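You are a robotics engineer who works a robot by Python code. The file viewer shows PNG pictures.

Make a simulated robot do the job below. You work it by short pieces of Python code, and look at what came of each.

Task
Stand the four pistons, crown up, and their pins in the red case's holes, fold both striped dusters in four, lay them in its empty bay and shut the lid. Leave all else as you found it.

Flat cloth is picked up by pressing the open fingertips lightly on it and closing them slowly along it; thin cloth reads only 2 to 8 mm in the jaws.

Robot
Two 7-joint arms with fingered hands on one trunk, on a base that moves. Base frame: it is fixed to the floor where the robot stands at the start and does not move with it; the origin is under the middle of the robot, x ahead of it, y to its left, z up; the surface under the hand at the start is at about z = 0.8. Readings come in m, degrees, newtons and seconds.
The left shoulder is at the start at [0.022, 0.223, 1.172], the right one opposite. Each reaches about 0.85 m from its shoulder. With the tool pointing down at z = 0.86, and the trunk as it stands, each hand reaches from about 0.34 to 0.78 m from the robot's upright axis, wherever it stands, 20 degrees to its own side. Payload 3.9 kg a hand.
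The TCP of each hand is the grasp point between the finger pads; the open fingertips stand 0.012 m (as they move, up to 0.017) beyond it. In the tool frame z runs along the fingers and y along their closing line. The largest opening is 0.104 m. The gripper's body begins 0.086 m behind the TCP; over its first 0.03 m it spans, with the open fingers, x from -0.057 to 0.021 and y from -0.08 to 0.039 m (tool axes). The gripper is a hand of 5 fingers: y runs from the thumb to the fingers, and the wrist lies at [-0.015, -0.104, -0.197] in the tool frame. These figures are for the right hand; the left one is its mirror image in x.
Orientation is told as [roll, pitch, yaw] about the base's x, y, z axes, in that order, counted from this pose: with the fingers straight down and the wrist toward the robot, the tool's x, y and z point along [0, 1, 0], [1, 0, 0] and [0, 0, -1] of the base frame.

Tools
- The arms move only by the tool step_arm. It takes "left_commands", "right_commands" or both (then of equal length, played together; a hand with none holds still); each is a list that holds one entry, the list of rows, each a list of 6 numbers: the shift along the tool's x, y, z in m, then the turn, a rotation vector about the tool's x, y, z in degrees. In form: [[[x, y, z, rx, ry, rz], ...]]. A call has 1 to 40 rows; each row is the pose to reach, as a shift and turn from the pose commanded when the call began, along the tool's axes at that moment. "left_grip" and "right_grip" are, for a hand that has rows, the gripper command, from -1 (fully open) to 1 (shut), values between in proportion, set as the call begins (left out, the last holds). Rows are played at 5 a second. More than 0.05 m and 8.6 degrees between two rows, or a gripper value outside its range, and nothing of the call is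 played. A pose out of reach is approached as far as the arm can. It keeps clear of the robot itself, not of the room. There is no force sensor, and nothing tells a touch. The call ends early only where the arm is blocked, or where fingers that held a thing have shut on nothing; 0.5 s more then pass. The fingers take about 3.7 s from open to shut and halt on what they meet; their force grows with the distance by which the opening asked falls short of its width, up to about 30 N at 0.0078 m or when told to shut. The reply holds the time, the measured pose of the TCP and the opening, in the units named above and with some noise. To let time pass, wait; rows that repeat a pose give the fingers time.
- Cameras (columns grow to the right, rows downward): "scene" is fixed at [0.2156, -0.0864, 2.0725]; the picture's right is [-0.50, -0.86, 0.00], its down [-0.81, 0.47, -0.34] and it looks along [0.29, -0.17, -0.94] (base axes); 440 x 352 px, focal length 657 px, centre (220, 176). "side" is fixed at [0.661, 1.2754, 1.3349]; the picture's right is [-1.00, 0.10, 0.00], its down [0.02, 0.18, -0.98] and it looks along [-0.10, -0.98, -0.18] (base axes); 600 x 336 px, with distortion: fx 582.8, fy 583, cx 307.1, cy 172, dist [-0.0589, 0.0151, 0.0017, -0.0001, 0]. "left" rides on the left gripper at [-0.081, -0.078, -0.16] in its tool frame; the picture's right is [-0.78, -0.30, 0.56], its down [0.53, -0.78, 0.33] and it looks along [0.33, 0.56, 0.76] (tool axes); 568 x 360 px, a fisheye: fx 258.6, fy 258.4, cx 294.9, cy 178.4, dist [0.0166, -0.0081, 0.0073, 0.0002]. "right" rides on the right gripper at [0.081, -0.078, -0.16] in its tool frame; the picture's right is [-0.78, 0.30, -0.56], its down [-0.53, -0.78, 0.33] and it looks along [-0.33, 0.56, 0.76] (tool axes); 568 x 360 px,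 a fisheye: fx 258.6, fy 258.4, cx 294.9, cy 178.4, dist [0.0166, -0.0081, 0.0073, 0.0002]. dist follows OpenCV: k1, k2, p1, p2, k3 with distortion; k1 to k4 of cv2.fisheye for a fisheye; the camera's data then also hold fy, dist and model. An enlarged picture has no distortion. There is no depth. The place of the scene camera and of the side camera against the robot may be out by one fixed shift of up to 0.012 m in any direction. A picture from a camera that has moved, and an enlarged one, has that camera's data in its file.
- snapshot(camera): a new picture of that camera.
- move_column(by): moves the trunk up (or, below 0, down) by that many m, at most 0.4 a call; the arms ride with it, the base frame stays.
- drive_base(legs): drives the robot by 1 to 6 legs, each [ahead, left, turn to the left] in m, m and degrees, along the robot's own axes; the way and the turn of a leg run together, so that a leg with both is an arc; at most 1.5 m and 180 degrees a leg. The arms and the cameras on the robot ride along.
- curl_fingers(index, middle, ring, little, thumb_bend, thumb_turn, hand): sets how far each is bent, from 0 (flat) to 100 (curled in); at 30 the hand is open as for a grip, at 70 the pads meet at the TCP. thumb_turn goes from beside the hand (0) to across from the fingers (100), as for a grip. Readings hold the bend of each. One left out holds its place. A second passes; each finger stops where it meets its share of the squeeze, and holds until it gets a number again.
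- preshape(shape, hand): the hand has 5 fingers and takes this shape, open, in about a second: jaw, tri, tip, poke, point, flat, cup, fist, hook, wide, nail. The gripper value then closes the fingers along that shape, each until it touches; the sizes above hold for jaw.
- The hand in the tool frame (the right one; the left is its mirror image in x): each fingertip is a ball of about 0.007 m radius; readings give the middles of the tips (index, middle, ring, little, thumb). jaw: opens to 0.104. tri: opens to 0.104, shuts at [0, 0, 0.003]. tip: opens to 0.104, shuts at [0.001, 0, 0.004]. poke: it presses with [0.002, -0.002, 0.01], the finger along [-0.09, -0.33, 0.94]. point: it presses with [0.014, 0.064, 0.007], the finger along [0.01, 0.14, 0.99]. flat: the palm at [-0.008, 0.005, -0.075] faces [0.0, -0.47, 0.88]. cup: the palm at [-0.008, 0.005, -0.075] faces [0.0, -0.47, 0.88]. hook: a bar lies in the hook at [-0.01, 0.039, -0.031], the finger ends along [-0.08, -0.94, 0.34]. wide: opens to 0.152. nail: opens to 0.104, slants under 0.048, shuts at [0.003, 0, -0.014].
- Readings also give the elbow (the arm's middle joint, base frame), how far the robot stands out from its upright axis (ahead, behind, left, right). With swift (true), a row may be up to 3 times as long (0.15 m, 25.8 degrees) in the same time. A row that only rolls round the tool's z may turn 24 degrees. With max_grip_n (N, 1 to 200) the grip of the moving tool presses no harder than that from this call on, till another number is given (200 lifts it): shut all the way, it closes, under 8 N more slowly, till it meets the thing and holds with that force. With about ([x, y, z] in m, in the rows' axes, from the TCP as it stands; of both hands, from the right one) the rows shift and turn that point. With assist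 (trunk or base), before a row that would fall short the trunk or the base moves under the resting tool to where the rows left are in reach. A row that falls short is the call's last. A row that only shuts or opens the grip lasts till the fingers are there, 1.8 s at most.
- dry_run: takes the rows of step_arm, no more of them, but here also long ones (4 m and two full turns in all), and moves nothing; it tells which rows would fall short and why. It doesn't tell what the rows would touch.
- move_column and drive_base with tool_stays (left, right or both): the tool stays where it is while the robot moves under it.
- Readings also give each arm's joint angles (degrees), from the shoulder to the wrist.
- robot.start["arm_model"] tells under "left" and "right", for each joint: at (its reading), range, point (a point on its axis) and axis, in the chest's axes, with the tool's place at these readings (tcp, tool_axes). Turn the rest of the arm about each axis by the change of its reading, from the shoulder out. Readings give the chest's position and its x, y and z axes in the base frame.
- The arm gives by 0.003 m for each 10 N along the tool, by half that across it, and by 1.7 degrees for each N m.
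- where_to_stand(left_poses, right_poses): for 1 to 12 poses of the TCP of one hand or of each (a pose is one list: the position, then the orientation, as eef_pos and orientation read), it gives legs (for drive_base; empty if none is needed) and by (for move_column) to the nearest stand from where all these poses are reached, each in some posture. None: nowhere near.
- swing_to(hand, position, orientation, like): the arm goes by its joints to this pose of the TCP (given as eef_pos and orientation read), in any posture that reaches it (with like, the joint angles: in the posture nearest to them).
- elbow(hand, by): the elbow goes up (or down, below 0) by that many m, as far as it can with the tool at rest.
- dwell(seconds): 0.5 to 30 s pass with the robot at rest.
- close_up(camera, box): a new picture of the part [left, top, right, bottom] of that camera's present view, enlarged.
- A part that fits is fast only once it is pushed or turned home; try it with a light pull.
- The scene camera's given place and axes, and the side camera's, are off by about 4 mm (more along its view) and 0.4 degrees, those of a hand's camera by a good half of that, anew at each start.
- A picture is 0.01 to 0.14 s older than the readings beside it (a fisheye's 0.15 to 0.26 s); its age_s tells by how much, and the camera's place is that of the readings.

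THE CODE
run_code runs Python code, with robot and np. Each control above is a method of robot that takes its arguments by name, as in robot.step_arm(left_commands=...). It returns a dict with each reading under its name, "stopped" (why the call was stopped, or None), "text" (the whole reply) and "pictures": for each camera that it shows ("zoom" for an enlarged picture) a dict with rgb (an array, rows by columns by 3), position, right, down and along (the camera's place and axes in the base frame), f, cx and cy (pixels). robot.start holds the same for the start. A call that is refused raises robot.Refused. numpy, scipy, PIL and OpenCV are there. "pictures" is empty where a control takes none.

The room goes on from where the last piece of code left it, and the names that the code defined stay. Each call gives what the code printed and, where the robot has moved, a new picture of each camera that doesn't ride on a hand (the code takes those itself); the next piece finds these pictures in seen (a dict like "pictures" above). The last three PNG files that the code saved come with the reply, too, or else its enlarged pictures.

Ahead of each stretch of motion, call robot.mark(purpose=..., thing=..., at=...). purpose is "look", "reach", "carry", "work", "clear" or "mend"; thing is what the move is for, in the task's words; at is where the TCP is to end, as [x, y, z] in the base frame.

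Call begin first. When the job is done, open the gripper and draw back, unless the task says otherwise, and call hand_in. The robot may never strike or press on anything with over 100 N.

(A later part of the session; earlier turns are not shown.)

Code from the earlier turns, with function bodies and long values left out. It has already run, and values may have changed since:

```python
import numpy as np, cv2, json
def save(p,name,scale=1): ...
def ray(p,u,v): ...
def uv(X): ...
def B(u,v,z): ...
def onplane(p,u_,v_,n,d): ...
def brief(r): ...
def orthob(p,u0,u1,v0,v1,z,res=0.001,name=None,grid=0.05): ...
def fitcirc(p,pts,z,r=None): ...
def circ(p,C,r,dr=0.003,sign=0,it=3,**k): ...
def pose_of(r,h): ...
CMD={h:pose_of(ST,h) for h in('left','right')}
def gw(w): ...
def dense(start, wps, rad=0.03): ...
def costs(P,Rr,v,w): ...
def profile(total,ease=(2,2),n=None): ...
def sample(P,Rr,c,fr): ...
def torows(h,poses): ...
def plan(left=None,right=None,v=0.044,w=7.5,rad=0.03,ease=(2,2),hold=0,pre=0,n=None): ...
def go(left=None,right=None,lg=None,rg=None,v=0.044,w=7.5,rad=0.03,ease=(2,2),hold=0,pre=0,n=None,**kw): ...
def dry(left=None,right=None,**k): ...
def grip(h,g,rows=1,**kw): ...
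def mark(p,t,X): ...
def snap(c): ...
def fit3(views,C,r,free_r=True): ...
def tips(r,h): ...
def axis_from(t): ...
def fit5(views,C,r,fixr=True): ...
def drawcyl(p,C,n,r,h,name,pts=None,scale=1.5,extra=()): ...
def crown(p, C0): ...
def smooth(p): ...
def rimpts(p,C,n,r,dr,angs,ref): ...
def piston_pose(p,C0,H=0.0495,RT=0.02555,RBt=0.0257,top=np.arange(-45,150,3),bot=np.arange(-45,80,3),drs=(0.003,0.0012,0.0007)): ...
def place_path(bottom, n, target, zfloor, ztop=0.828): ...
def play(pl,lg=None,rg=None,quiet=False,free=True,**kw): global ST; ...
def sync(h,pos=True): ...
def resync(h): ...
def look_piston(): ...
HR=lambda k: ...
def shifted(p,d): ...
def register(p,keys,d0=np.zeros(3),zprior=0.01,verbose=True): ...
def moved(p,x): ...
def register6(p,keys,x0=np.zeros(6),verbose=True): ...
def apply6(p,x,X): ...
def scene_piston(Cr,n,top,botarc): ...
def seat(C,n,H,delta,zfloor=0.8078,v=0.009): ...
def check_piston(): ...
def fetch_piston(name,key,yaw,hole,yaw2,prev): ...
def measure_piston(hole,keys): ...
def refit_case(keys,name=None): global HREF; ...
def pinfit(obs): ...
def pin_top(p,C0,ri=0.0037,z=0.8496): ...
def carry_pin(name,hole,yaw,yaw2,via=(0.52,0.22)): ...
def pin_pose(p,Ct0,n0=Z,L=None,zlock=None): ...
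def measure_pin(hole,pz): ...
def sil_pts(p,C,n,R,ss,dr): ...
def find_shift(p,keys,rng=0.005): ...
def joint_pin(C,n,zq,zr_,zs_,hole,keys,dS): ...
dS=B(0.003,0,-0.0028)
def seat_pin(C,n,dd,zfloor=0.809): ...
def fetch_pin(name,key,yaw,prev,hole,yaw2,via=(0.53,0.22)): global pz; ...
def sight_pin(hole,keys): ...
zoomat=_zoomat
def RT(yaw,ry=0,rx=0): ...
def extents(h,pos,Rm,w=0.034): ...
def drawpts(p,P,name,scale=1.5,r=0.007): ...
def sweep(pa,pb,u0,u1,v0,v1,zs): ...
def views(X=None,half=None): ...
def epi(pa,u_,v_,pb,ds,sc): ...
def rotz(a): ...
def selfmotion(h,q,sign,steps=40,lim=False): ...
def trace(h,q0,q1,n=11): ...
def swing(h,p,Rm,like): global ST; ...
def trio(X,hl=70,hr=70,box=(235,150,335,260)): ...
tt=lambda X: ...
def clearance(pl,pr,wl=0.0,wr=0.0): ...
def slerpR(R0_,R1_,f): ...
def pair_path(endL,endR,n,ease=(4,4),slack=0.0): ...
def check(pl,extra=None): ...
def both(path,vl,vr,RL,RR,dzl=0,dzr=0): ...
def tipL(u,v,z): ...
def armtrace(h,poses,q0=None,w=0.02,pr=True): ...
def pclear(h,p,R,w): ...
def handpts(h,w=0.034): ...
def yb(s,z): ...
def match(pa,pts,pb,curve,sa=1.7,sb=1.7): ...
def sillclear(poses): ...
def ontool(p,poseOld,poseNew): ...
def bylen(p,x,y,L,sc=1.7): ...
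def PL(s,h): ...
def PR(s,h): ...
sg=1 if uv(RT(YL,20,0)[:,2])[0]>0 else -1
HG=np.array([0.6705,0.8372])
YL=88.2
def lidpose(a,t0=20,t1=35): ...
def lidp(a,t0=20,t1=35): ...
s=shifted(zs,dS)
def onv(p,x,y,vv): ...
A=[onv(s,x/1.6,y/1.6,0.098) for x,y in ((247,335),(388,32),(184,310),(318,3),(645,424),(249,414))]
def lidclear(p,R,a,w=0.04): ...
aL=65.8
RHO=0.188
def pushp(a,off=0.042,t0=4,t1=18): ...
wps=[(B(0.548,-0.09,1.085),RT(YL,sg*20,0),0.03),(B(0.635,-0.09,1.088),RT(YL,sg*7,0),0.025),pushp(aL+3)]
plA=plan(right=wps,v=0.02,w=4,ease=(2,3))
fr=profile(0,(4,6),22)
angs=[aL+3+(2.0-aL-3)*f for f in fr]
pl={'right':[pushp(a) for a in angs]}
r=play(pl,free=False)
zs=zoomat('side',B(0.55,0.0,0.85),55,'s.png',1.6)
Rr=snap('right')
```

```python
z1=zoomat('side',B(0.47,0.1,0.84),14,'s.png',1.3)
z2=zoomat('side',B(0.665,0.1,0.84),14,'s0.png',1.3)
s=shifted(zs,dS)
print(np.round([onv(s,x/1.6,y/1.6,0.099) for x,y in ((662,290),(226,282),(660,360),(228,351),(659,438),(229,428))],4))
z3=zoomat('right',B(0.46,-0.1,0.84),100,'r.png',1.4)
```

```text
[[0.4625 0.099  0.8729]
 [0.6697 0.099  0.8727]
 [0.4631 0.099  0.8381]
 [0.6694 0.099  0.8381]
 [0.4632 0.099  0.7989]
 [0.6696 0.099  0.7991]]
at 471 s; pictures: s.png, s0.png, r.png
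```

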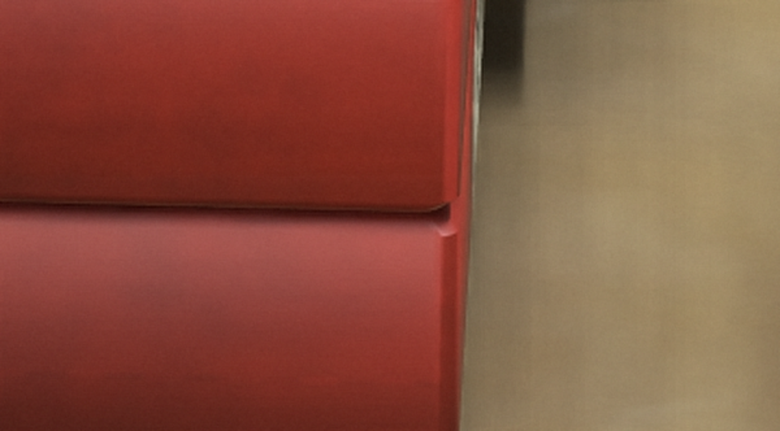

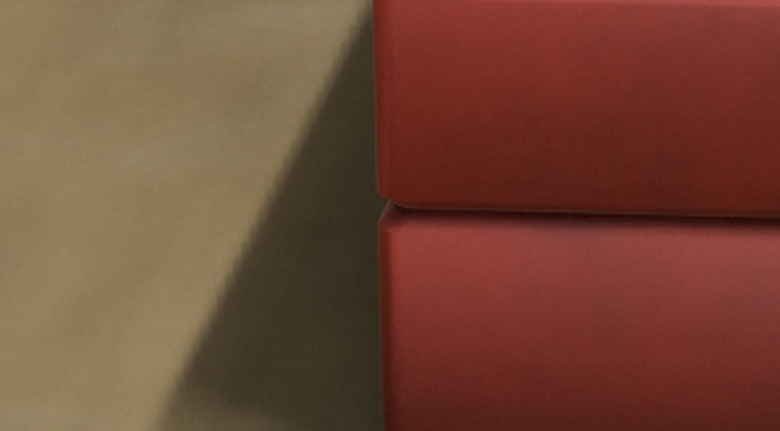

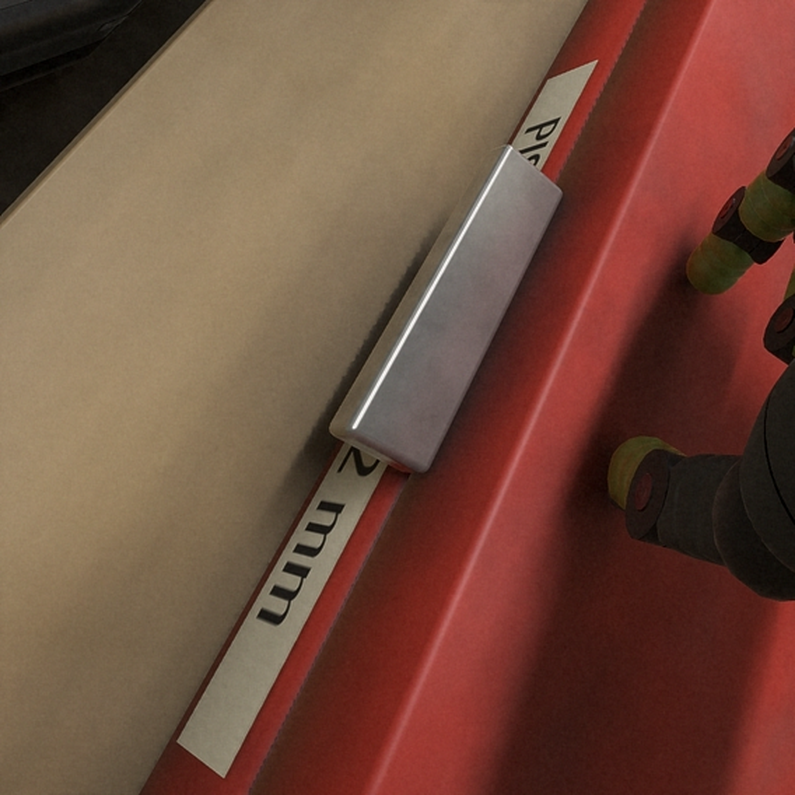

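```python
pE=B(0.47,0.02,1.05); RE=RT(70,sg*12,0)
wps=[(CMD['right'][0]+np.array([0,0,0.07]),CMD['right'][1],0.04),(pE,RE)]
armtrace('right',[w[:2] for w in wps],w=0.1)
pl=plan(right=wps,v=0.025,w=5,ease=(2,4)); check(pl)
mark('clear',"red case's lid",pE)
r=play(pl,rg=-1,free=False)
print(r['right_width'],r['left_width'],[l for l in r['text'].split('\n') if 'stands out' in l])
z=zoomat('side',B(0.55,0.0,0.85),60,'s.png',1.5)
save(robot.start['pictures']['scene'],'start_scene.png',1.5); save(robot.start['pictures']['side'],'start_side.png',1.3)
```

```text
[ 0.483 -0.09   0.96 ] e 0.0 q [84, 89, -86, 112, 120, -59, -81] elb [ 0.15 -0.29  1.17] hand [ 0.331 -0.242  0.948] [ 0.524 -0.007  1.202]
[0.47 0.02 1.05] e 0.0 q [96, 79, -78, 128, 103, -63, -24] elb [ 0.2  -0.28  1.18] hand [ 0.315 -0.119  1.039] [0.521 0.103 1.296]
min clearance 0.297
every row is in reach
right 12 rows -> [0.4712 0.0199 1.049 ] err mm [ 1.2 -0.1 -1. ] deg [ 0.1 -0.2 -0.2] w 0.098 q [96, 79, -79, 128, 103, -62, -24]
0.098 0.0989 ['stands out: [0.46, 0.37, 0.52, 0.61]']
at 474 s; pictures: scene, side, s.png, start_scene.png, start_side.png
```

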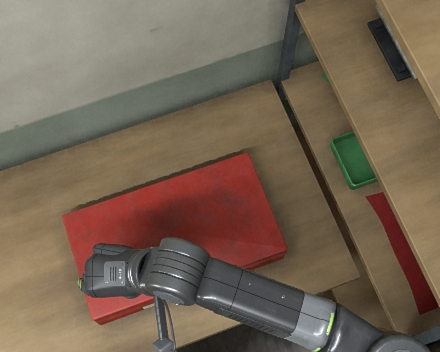

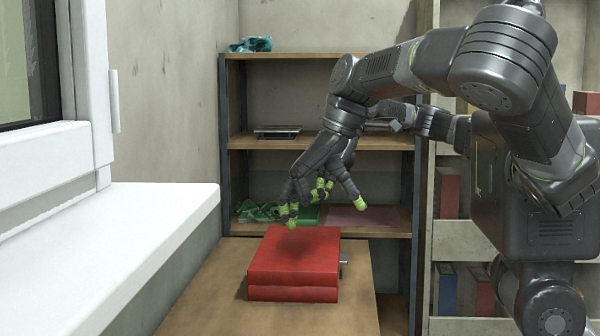

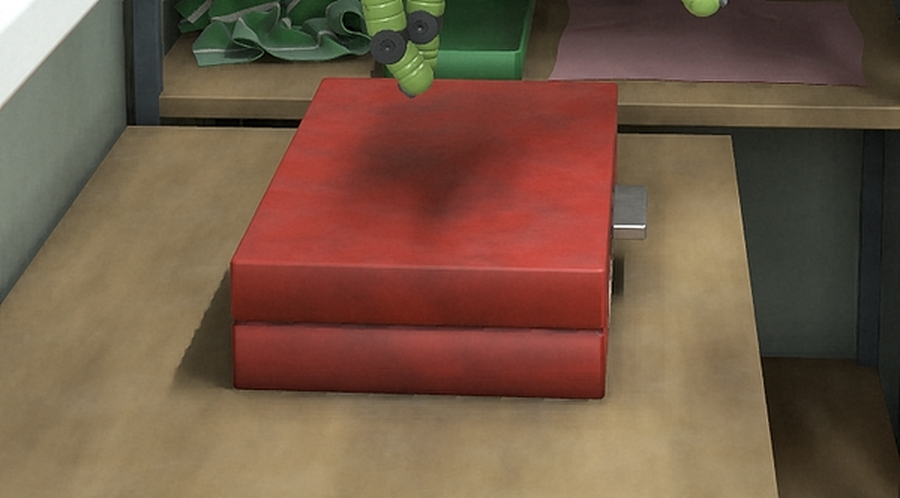

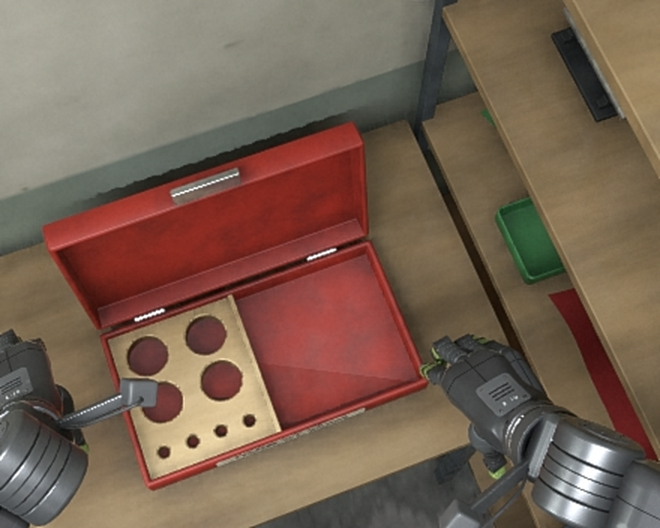

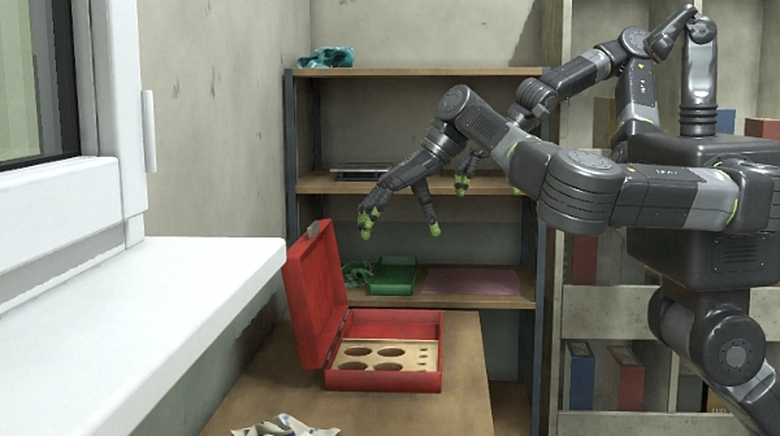

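```python
L=snap('left'); Rr=snap('right'); save(L,'l.png',1.5)
orthob(Rr,0.36,0.80,0.05,0.70,0.813,0.0007,'o.png',0.05)
```

```text
at 474 s; pictures: l.png, o.png
```

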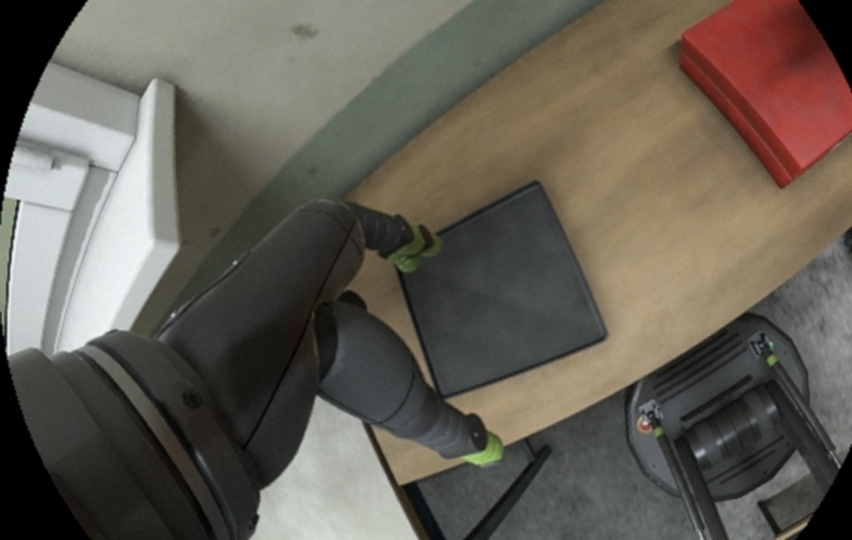

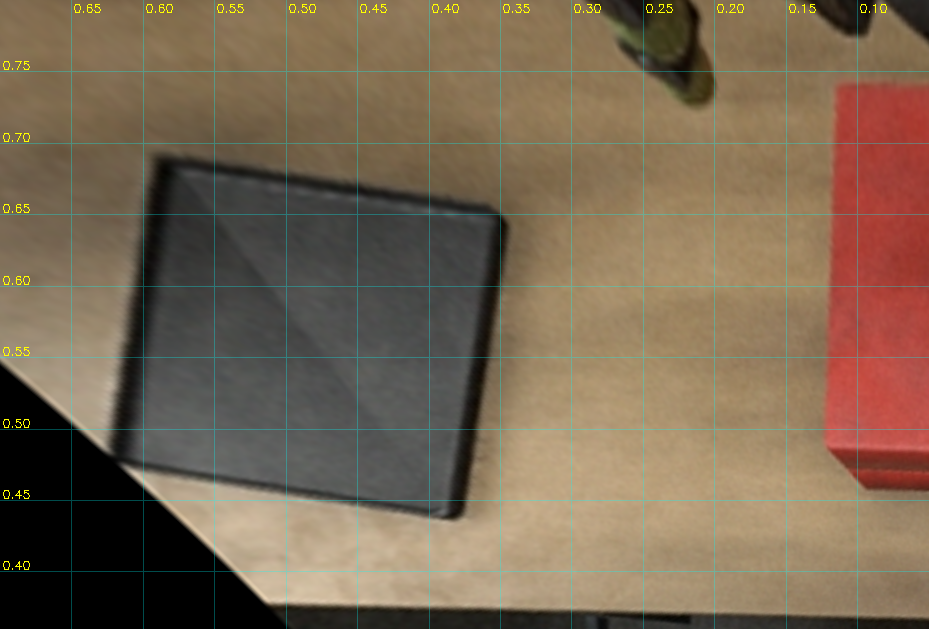

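Request:
hand_in()

```text
Handed in.
```

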